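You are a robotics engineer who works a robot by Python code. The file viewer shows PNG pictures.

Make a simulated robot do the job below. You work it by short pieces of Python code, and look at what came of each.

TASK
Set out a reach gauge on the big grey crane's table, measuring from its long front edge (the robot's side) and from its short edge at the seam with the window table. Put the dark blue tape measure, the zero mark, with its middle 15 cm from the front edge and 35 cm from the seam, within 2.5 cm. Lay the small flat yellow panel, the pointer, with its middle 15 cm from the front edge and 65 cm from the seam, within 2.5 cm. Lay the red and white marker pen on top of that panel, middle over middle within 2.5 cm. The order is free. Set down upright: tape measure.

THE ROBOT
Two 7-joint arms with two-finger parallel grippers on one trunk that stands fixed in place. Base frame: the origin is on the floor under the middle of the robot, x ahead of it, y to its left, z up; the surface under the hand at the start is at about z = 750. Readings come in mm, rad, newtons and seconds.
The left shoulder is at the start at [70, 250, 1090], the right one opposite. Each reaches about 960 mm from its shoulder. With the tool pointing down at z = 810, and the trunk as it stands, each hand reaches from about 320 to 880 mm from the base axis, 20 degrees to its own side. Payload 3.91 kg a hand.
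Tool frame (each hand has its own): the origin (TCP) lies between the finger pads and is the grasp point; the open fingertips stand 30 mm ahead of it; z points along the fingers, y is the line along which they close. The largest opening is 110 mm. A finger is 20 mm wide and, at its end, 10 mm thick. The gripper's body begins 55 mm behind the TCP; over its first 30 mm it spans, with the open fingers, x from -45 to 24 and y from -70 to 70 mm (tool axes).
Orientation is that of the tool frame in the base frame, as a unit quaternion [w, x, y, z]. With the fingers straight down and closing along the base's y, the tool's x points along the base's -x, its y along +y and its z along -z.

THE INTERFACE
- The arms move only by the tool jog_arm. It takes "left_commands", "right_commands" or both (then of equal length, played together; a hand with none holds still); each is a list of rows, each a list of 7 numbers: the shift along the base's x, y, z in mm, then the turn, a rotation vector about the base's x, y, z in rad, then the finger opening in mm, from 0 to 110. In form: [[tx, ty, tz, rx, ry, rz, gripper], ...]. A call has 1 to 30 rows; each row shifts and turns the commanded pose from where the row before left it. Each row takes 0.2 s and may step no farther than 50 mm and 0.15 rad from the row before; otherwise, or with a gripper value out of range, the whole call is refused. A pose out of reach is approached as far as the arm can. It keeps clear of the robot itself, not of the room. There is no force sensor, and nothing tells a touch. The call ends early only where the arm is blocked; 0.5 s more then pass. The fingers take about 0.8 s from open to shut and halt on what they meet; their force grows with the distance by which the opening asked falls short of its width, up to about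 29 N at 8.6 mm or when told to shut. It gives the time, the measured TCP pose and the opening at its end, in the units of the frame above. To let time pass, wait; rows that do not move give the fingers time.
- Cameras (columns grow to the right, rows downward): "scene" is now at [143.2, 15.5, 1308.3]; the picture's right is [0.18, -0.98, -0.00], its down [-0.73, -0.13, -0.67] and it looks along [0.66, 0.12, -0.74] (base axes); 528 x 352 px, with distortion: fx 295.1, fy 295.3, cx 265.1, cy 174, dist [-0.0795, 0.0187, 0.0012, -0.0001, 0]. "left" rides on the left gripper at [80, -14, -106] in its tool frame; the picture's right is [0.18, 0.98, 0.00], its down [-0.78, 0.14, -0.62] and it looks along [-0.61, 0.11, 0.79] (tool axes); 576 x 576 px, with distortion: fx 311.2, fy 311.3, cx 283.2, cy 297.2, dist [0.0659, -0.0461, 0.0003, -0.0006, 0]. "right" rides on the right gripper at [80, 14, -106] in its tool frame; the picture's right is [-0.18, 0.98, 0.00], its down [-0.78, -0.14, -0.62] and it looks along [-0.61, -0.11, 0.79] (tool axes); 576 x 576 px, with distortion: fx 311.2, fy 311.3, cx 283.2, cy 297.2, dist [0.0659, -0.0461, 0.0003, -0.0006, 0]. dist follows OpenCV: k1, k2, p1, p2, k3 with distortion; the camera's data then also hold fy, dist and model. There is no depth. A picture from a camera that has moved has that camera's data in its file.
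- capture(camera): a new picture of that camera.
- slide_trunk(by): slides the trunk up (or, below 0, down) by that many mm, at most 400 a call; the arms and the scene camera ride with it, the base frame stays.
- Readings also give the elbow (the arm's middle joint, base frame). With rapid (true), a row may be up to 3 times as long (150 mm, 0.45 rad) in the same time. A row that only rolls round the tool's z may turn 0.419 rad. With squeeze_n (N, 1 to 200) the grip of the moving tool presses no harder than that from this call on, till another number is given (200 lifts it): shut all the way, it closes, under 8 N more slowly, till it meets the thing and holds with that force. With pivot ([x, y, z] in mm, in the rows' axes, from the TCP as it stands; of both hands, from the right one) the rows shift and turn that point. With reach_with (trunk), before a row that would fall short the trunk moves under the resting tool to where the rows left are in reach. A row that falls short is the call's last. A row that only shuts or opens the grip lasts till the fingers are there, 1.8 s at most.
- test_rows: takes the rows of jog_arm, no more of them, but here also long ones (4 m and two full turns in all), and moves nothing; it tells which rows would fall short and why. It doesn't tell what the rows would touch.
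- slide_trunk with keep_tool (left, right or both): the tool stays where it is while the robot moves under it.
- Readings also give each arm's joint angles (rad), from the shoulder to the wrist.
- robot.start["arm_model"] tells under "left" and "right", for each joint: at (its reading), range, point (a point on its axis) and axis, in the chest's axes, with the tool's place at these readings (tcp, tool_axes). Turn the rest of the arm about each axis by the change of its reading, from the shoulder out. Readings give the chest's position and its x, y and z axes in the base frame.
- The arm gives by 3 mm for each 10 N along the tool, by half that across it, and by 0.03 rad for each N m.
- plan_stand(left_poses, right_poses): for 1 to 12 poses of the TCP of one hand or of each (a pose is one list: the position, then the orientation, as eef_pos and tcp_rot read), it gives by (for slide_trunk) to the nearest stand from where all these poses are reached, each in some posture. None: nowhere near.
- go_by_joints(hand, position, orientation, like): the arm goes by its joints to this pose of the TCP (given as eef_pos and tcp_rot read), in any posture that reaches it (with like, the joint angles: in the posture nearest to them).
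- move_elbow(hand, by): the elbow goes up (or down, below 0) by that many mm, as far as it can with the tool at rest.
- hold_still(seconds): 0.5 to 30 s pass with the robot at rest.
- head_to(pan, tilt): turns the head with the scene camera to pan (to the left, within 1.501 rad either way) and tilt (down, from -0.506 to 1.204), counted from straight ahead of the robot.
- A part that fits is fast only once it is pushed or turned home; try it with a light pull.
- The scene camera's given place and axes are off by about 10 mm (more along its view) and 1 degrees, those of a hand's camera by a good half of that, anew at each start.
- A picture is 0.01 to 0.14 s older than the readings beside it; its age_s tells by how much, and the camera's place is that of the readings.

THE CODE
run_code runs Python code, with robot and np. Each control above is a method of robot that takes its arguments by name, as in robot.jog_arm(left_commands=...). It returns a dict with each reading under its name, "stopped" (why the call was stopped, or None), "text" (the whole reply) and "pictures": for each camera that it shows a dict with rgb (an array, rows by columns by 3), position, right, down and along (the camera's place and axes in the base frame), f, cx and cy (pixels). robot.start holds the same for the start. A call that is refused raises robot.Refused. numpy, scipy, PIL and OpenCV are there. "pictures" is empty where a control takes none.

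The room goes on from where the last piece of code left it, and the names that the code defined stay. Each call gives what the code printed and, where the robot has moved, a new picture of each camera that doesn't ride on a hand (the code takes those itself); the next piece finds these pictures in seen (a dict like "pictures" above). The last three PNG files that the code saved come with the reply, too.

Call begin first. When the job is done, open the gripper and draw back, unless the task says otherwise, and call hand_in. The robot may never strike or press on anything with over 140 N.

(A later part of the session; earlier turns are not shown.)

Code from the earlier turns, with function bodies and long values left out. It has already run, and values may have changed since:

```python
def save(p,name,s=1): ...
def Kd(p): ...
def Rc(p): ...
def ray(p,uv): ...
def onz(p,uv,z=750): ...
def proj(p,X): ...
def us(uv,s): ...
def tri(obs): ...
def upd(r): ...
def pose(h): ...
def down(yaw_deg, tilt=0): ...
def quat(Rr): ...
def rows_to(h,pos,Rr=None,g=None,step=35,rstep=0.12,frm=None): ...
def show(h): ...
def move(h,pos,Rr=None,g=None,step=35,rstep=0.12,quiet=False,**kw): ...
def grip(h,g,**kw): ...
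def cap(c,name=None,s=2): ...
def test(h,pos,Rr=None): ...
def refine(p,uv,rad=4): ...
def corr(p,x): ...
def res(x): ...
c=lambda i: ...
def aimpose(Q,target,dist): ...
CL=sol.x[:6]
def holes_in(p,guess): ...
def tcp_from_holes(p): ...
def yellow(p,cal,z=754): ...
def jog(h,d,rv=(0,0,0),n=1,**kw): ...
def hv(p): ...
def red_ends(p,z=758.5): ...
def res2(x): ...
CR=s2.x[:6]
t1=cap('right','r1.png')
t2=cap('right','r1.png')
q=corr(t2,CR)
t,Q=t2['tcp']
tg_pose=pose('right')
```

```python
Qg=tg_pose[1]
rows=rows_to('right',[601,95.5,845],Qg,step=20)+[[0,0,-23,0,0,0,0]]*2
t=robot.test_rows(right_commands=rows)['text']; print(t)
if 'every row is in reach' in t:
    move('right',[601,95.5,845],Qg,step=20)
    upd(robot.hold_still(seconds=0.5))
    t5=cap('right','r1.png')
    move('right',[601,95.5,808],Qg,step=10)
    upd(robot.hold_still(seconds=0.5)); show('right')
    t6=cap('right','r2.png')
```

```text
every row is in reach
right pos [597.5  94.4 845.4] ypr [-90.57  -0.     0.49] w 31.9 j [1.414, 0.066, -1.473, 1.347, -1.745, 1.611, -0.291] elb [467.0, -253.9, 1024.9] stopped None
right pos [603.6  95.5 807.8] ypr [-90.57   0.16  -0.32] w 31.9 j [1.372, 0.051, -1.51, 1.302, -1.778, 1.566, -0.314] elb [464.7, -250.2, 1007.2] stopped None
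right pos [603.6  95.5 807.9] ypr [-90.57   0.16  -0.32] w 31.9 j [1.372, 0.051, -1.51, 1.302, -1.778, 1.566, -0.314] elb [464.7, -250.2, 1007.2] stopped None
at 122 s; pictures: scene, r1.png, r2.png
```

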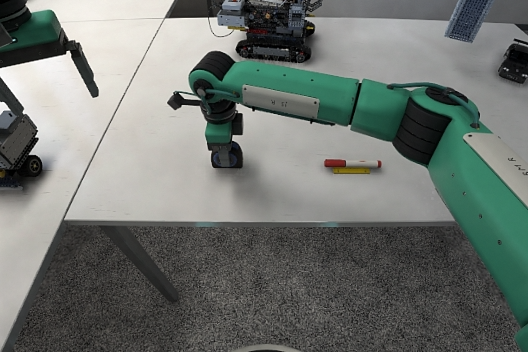

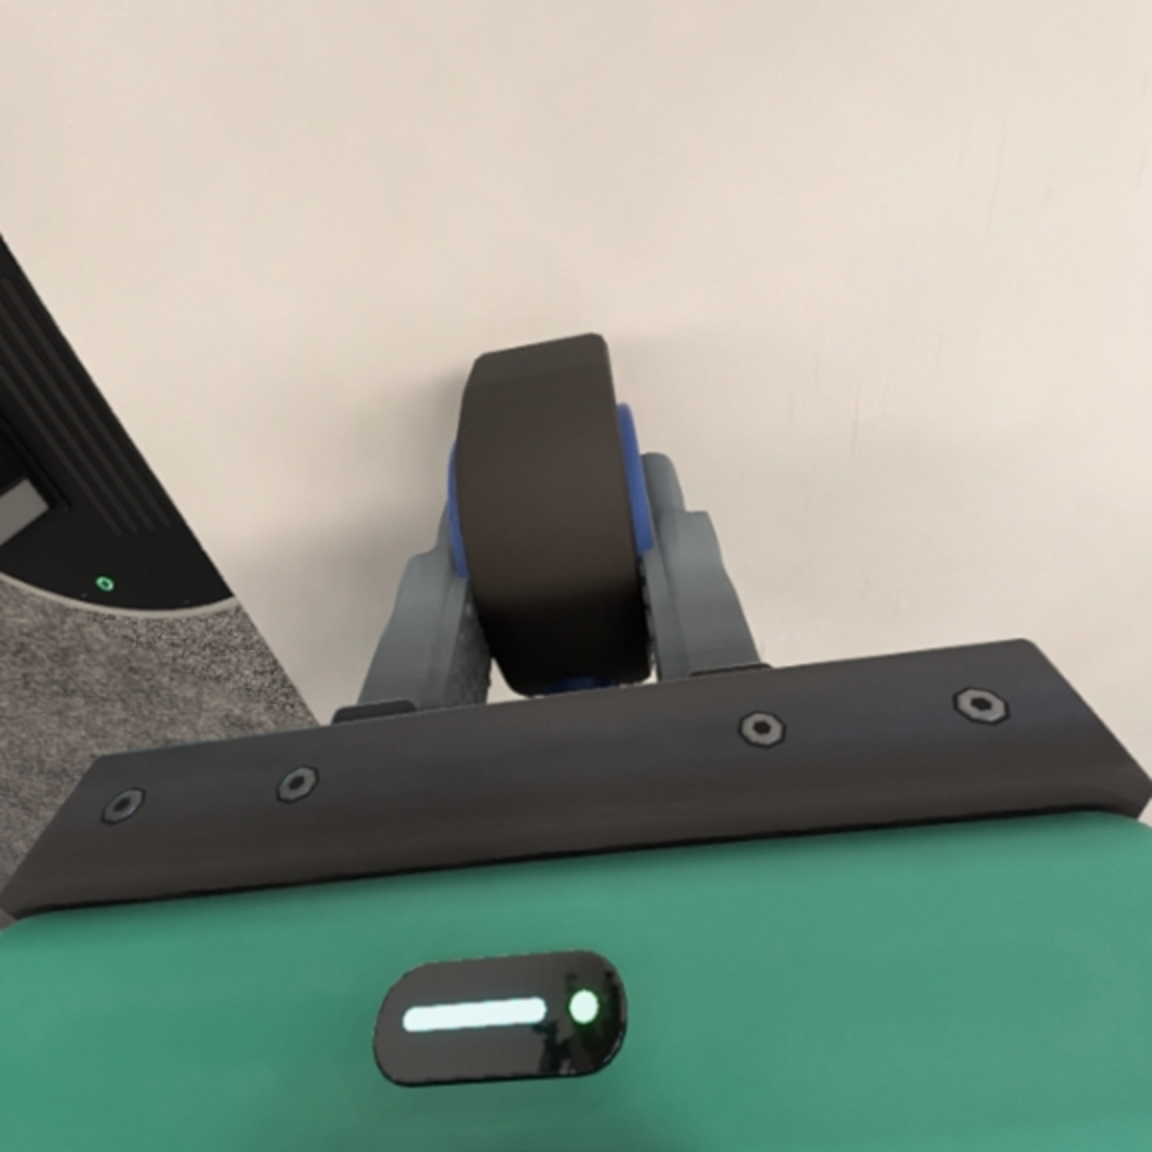

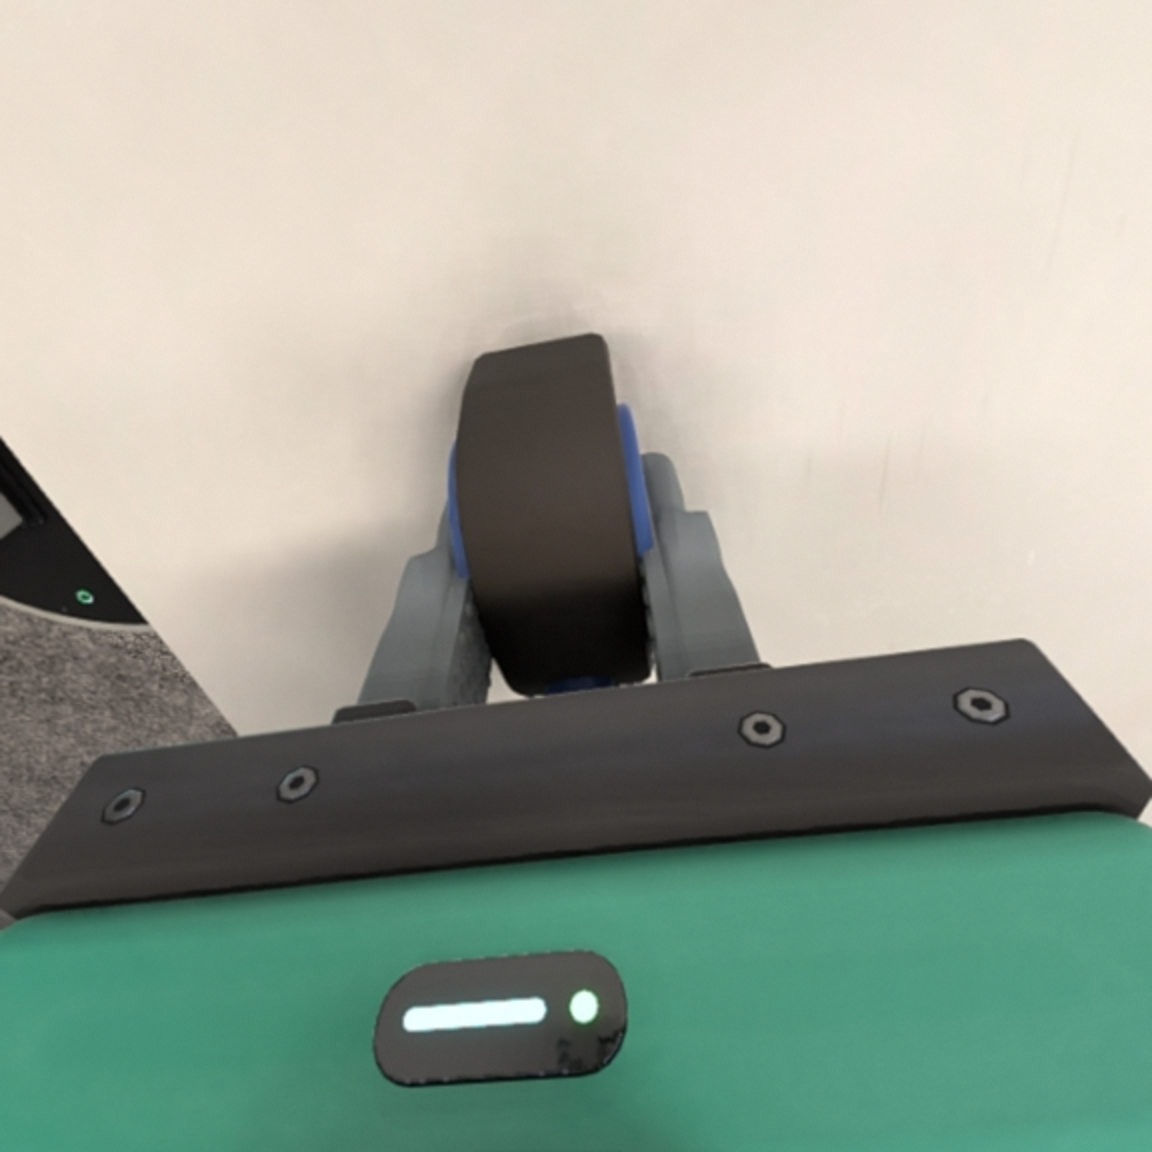

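```python
jog('right',[-2.5,0,-4],n=2); upd(robot.hold_still(seconds=0.5)); show('right')
z=pose('right')[0][2]
jog('right',[0,0,799.3-z],n=3); upd(robot.hold_still(seconds=0.5)); show('right')
if pose('right')[0][2]>801: 
    jog('right',[0,0,-1.2],n=2); upd(robot.hold_still(seconds=0.5)); show('right')
grip('right',40); upd(robot.hold_still(seconds=0.5))
grip('right',85); upd(robot.hold_still(seconds=0.5))
t7=cap('right','r1.png')
jog('right',[0,0,100],n=8); upd(robot.hold_still(seconds=0.5)); show('right')
t8=cap('right','r2.png')
```

```text
right pos [601.1  94.7 804.7] ypr [-90.57   0.16  -0.32] w 31.9 j [1.367, 0.052, -1.513, 1.306, -1.782, 1.562, -0.311] elb [461.9, -255.3, 1004.0] stopped None
right pos [602.2  94.1 799.8] ypr [-90.57   0.16  -0.32] w 31.9 j [1.354, 0.052, -1.504, 1.309, -1.796, 1.567, -0.311] elb [459.2, -250.3, 998.3] stopped None
right pos [602.2  94.  799.9] ypr [-90.57   0.16  -0.32] w 40.1 j [1.354, 0.052, -1.504, 1.307, -1.796, 1.569, -0.312] elb [459.2, -250.3, 998.3] stopped None
right pos [601.9  94.  799.7] ypr [-90.57   0.    -0.16] w 85.4 j [1.354, 0.054, -1.504, 1.311, -1.798, 1.566, -0.311] elb [460.4, -250.5, 994.6] stopped None
right pos [603.   94.8 897.6] ypr [-90.57   0.    -0.16] w 85.4 j [1.475, 0.056, -1.428, 1.337, -1.7, 1.681, -0.293] elb [470.9, -250.9, 1050.8] stopped None
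at 130 s; pictures: scene, r1.png, r2.png
```

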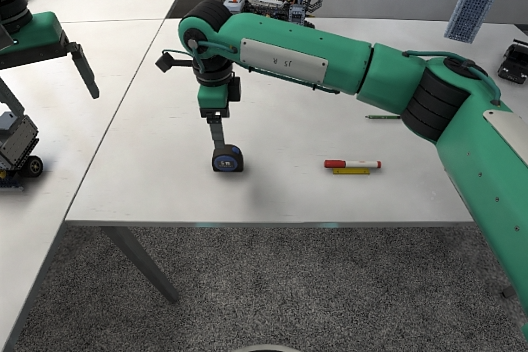

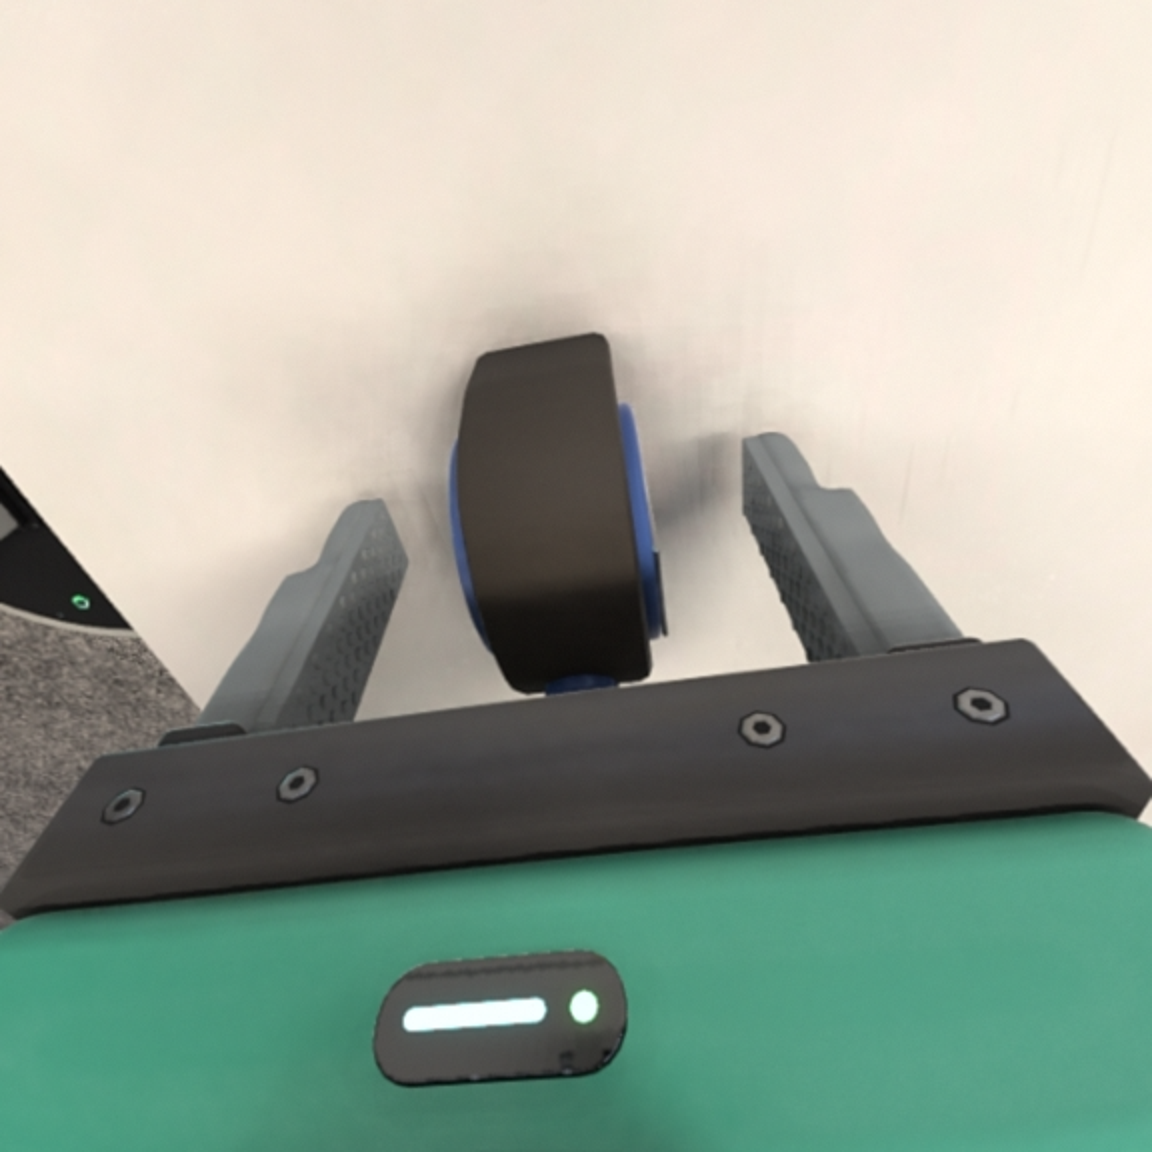

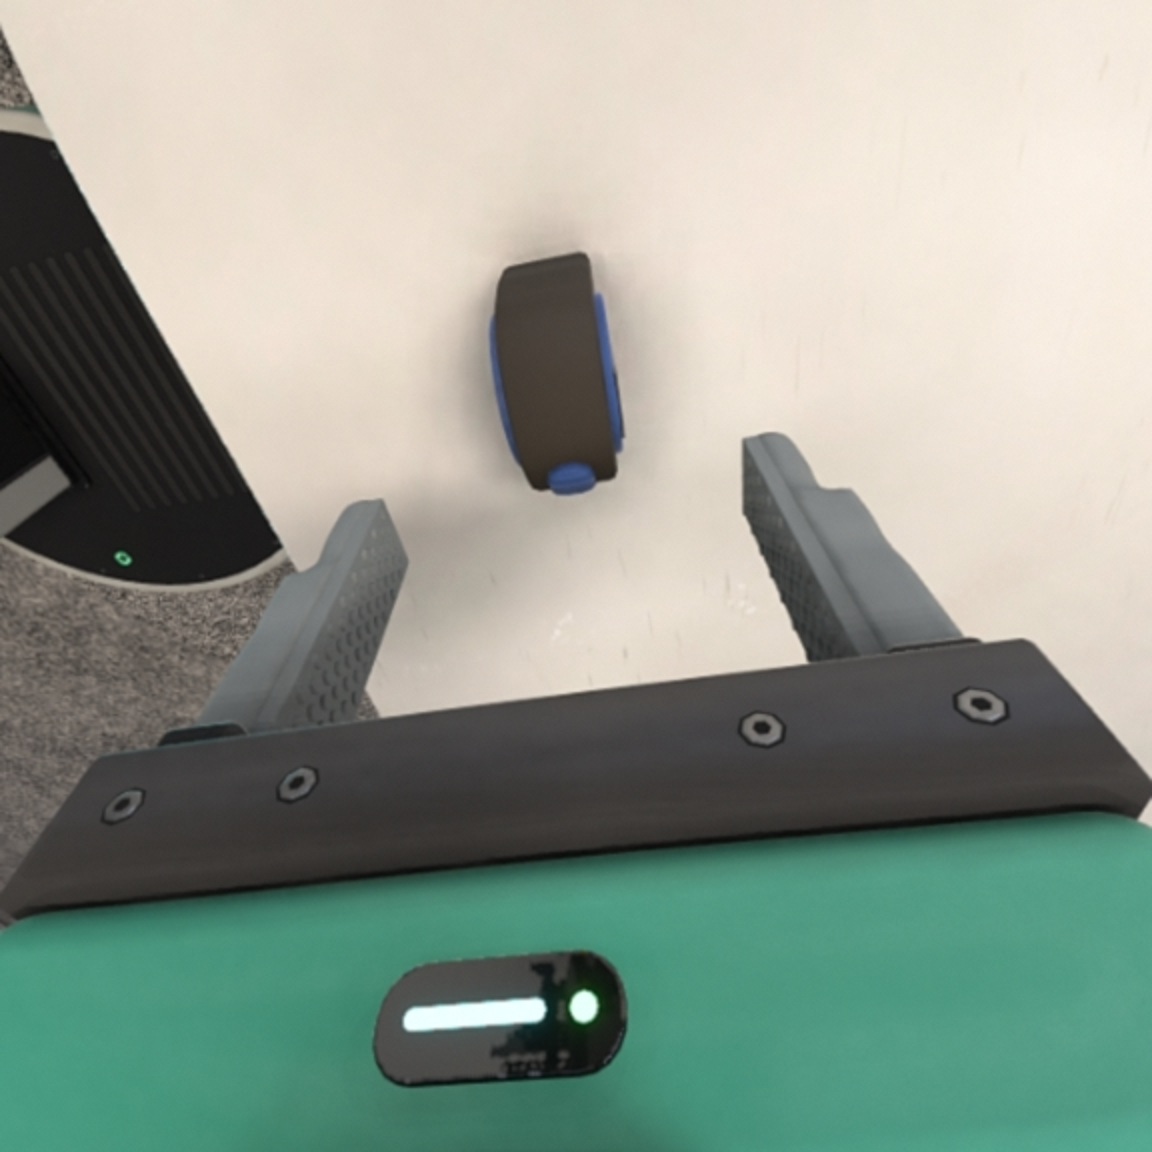

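```python
move('right',[600,60,1000],down(-90),g=110,step=30)
move('right',[590,-230,1040],down(0),step=35)
move('left',[570,230,1040],down(0),step=35)
upd(robot.hold_still(seconds=5))
fl=cap('left','l1.png'); fr=cap('right','r1.png'); fs=cap('scene','scene.png',3)
```

```text
right pos [ 598.2   58.1 1001.4] ypr [-90.08  -0.16  -0.  ] w 110.0 j [1.632, 0.133, -1.382, 1.398, -1.548, 1.773, -0.295] elb [469.8, -284.0, 1116.7] stopped None
right pos [ 592.4 -228.6 1040.7] ypr [ 0.    0.11 -0.  ] w 110.0 j [1.761, 0.768, -1.456, 1.705, -1.4, 1.792, -2.18] elb [364.0, -513.5, 1151.3] stopped None
left pos [ 570.5  228.5 1042.2] ypr [-0.23 -0.11 -0.11] w 109.9 j [1.717, 0.798, -1.382, 1.78, -1.41, 1.827, -2.133] elb [361.4, 522.7, 1134.9] stopped None
at 141 s; pictures: scene, l1.png, r1.png, scene.png
```

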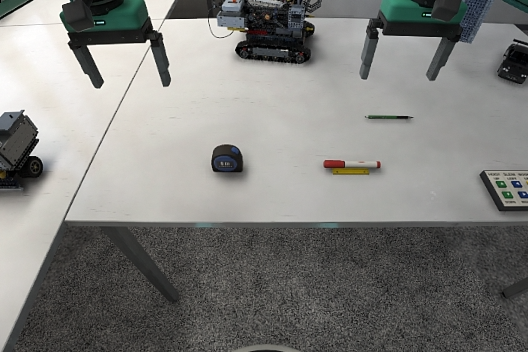

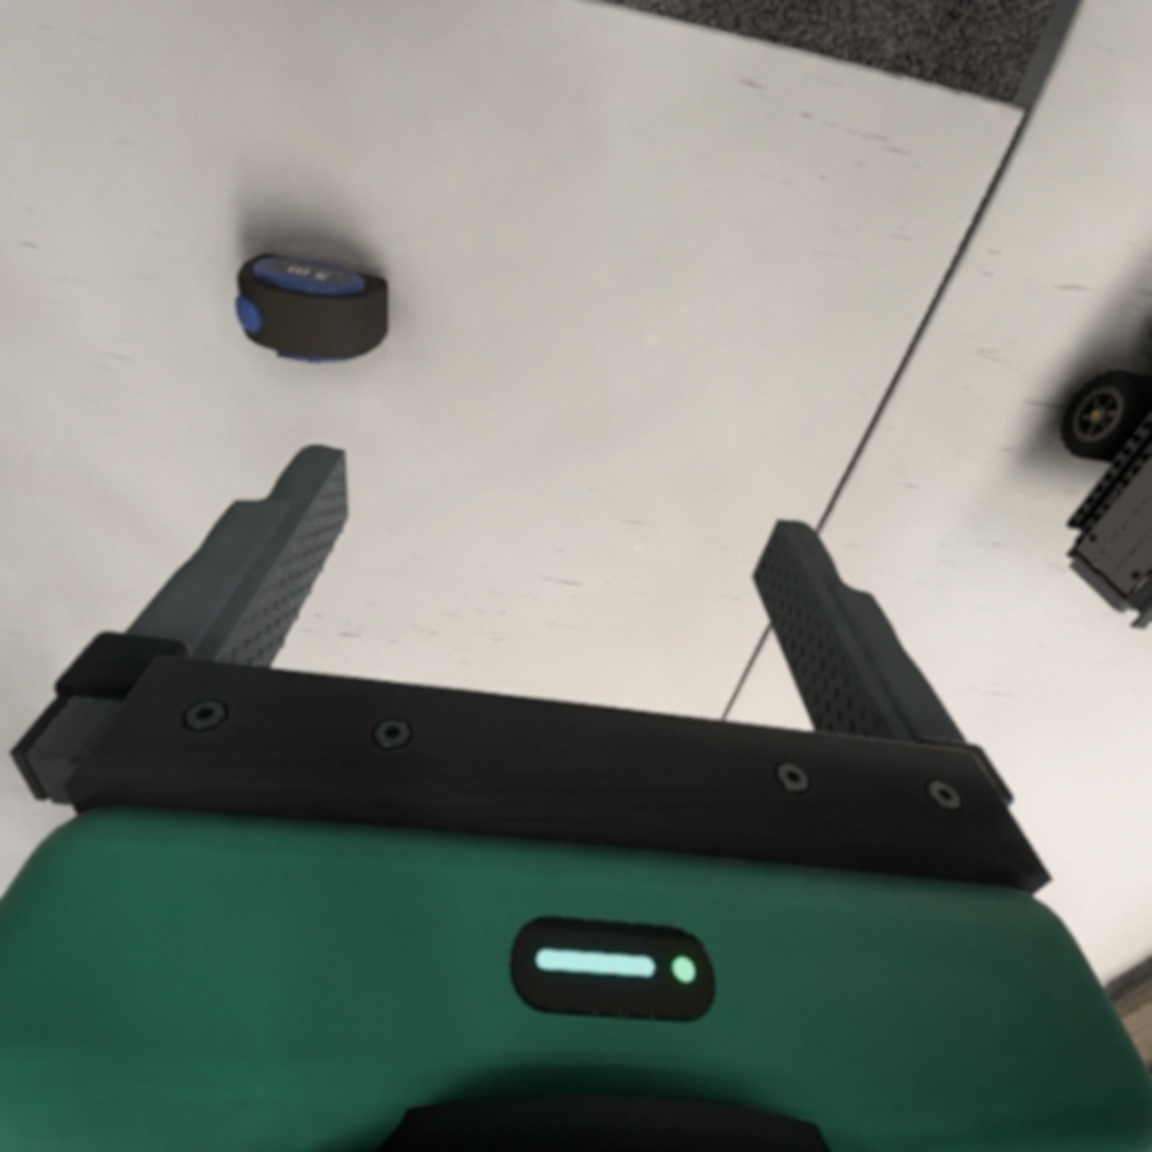

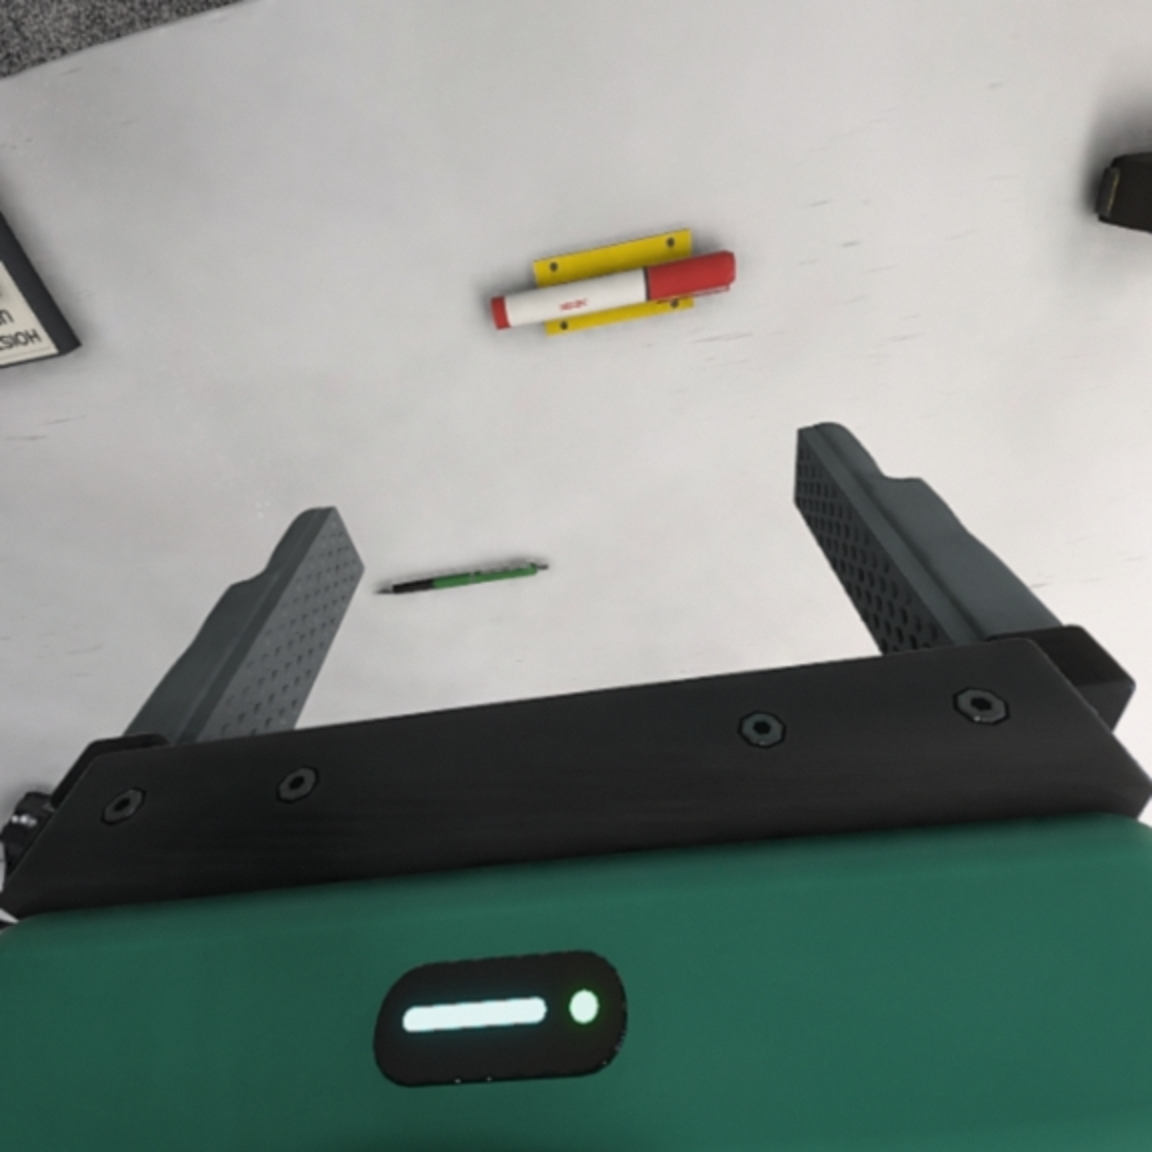

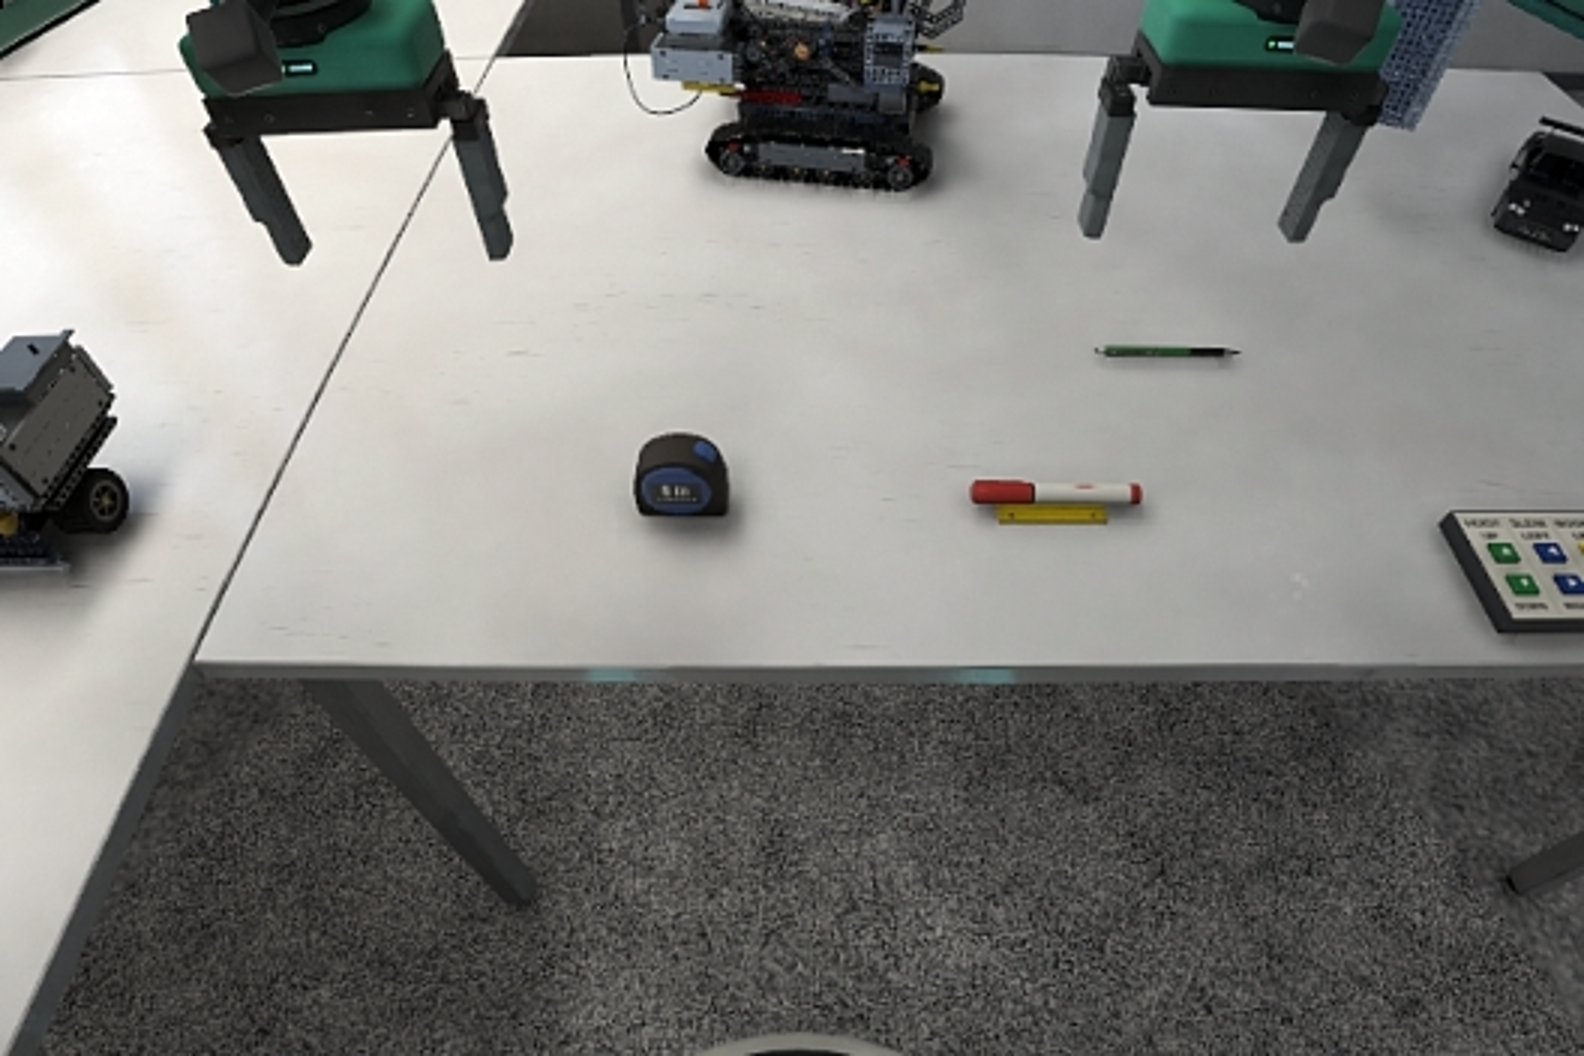

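```python
ql=corr(fl,CL); qr=corr(fr,CR)
cn=onz(ql,us((1024,110),2),750.5); sm=onz(ql,us((905,355),2),750.5); ed=onz(ql,us((600,0),2),750.5)
a=onz(ql,us((262,254),2),752); b=onz(ql,us((387,280),2),752)
tape=(a+b)/2+[15.5,0,0]
print('corner',cn,'seam',sm,'edge',ed,'tape',a,b,tape)
print('tape from edge/seam',tape[0]-ed[0],sm[1]-tape[1])
pan=np.mean([onz(qr,us(u,2),754) for u in [(534,261),(690,229),(693,306),(548,335)]],0)
mk=np.mean([onz(qr,us(u,2),762) for u in [(494,313),(736,267)]],0)
er=onz(qr,us((235,2),2),750.5)
print('panel',pan,'marker',mk,'edge',er,'panel from edge/seam',pan[0]-451,sm[1]-pan[1],'offset',np.linalg.norm((pan-mk)[:2]))
print('scene check',[onz(fs,us(u,3),750.5) for u in [(197,661),(682,661),(1052,663),(258,525),(683,516),(1053,524)]])
print('green pen',onz(qr,us((548,567),2),755),onz(qr,us((376,592),2),755))
```

```text
corner [452.37 444.19 750.5 ] seam [575.78 445.03 750.5 ] edge [450.87 225.56 750.5 ] tape [586.08  59.84 752.  ] [586.89 128.35 752.  ] [601.98  94.09 752.  ]
tape from edge/seam 151.11325518514792 350.93683299986134
panel [ 600.18 -201.82  754.  ] marker [ 601.41 -204.19  762.  ] edge [ 450.77 -356.28  750.5 ] panel from edge/seam 149.17881819712602 646.8525073444755 offset 2.6676629250517054
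scene check [array([445.49, 435.88, 750.5 ]), array([448.74,  80.6 , 750.5 ]), array([ 446.53, -181.18,  750.5 ]), array([570.95, 436.93, 750.5 ]), array([579.61,  90.1 , 750.5 ]), array([ 571.52, -204.19,  750.5 ])]
green pen [ 783.83 -279.71  755.  ] [ 781.72 -416.88  755.  ]
at 141 s; pictures: none, as the robot has not moved
```

Request:
hand_in()

```text
Handed in.
```

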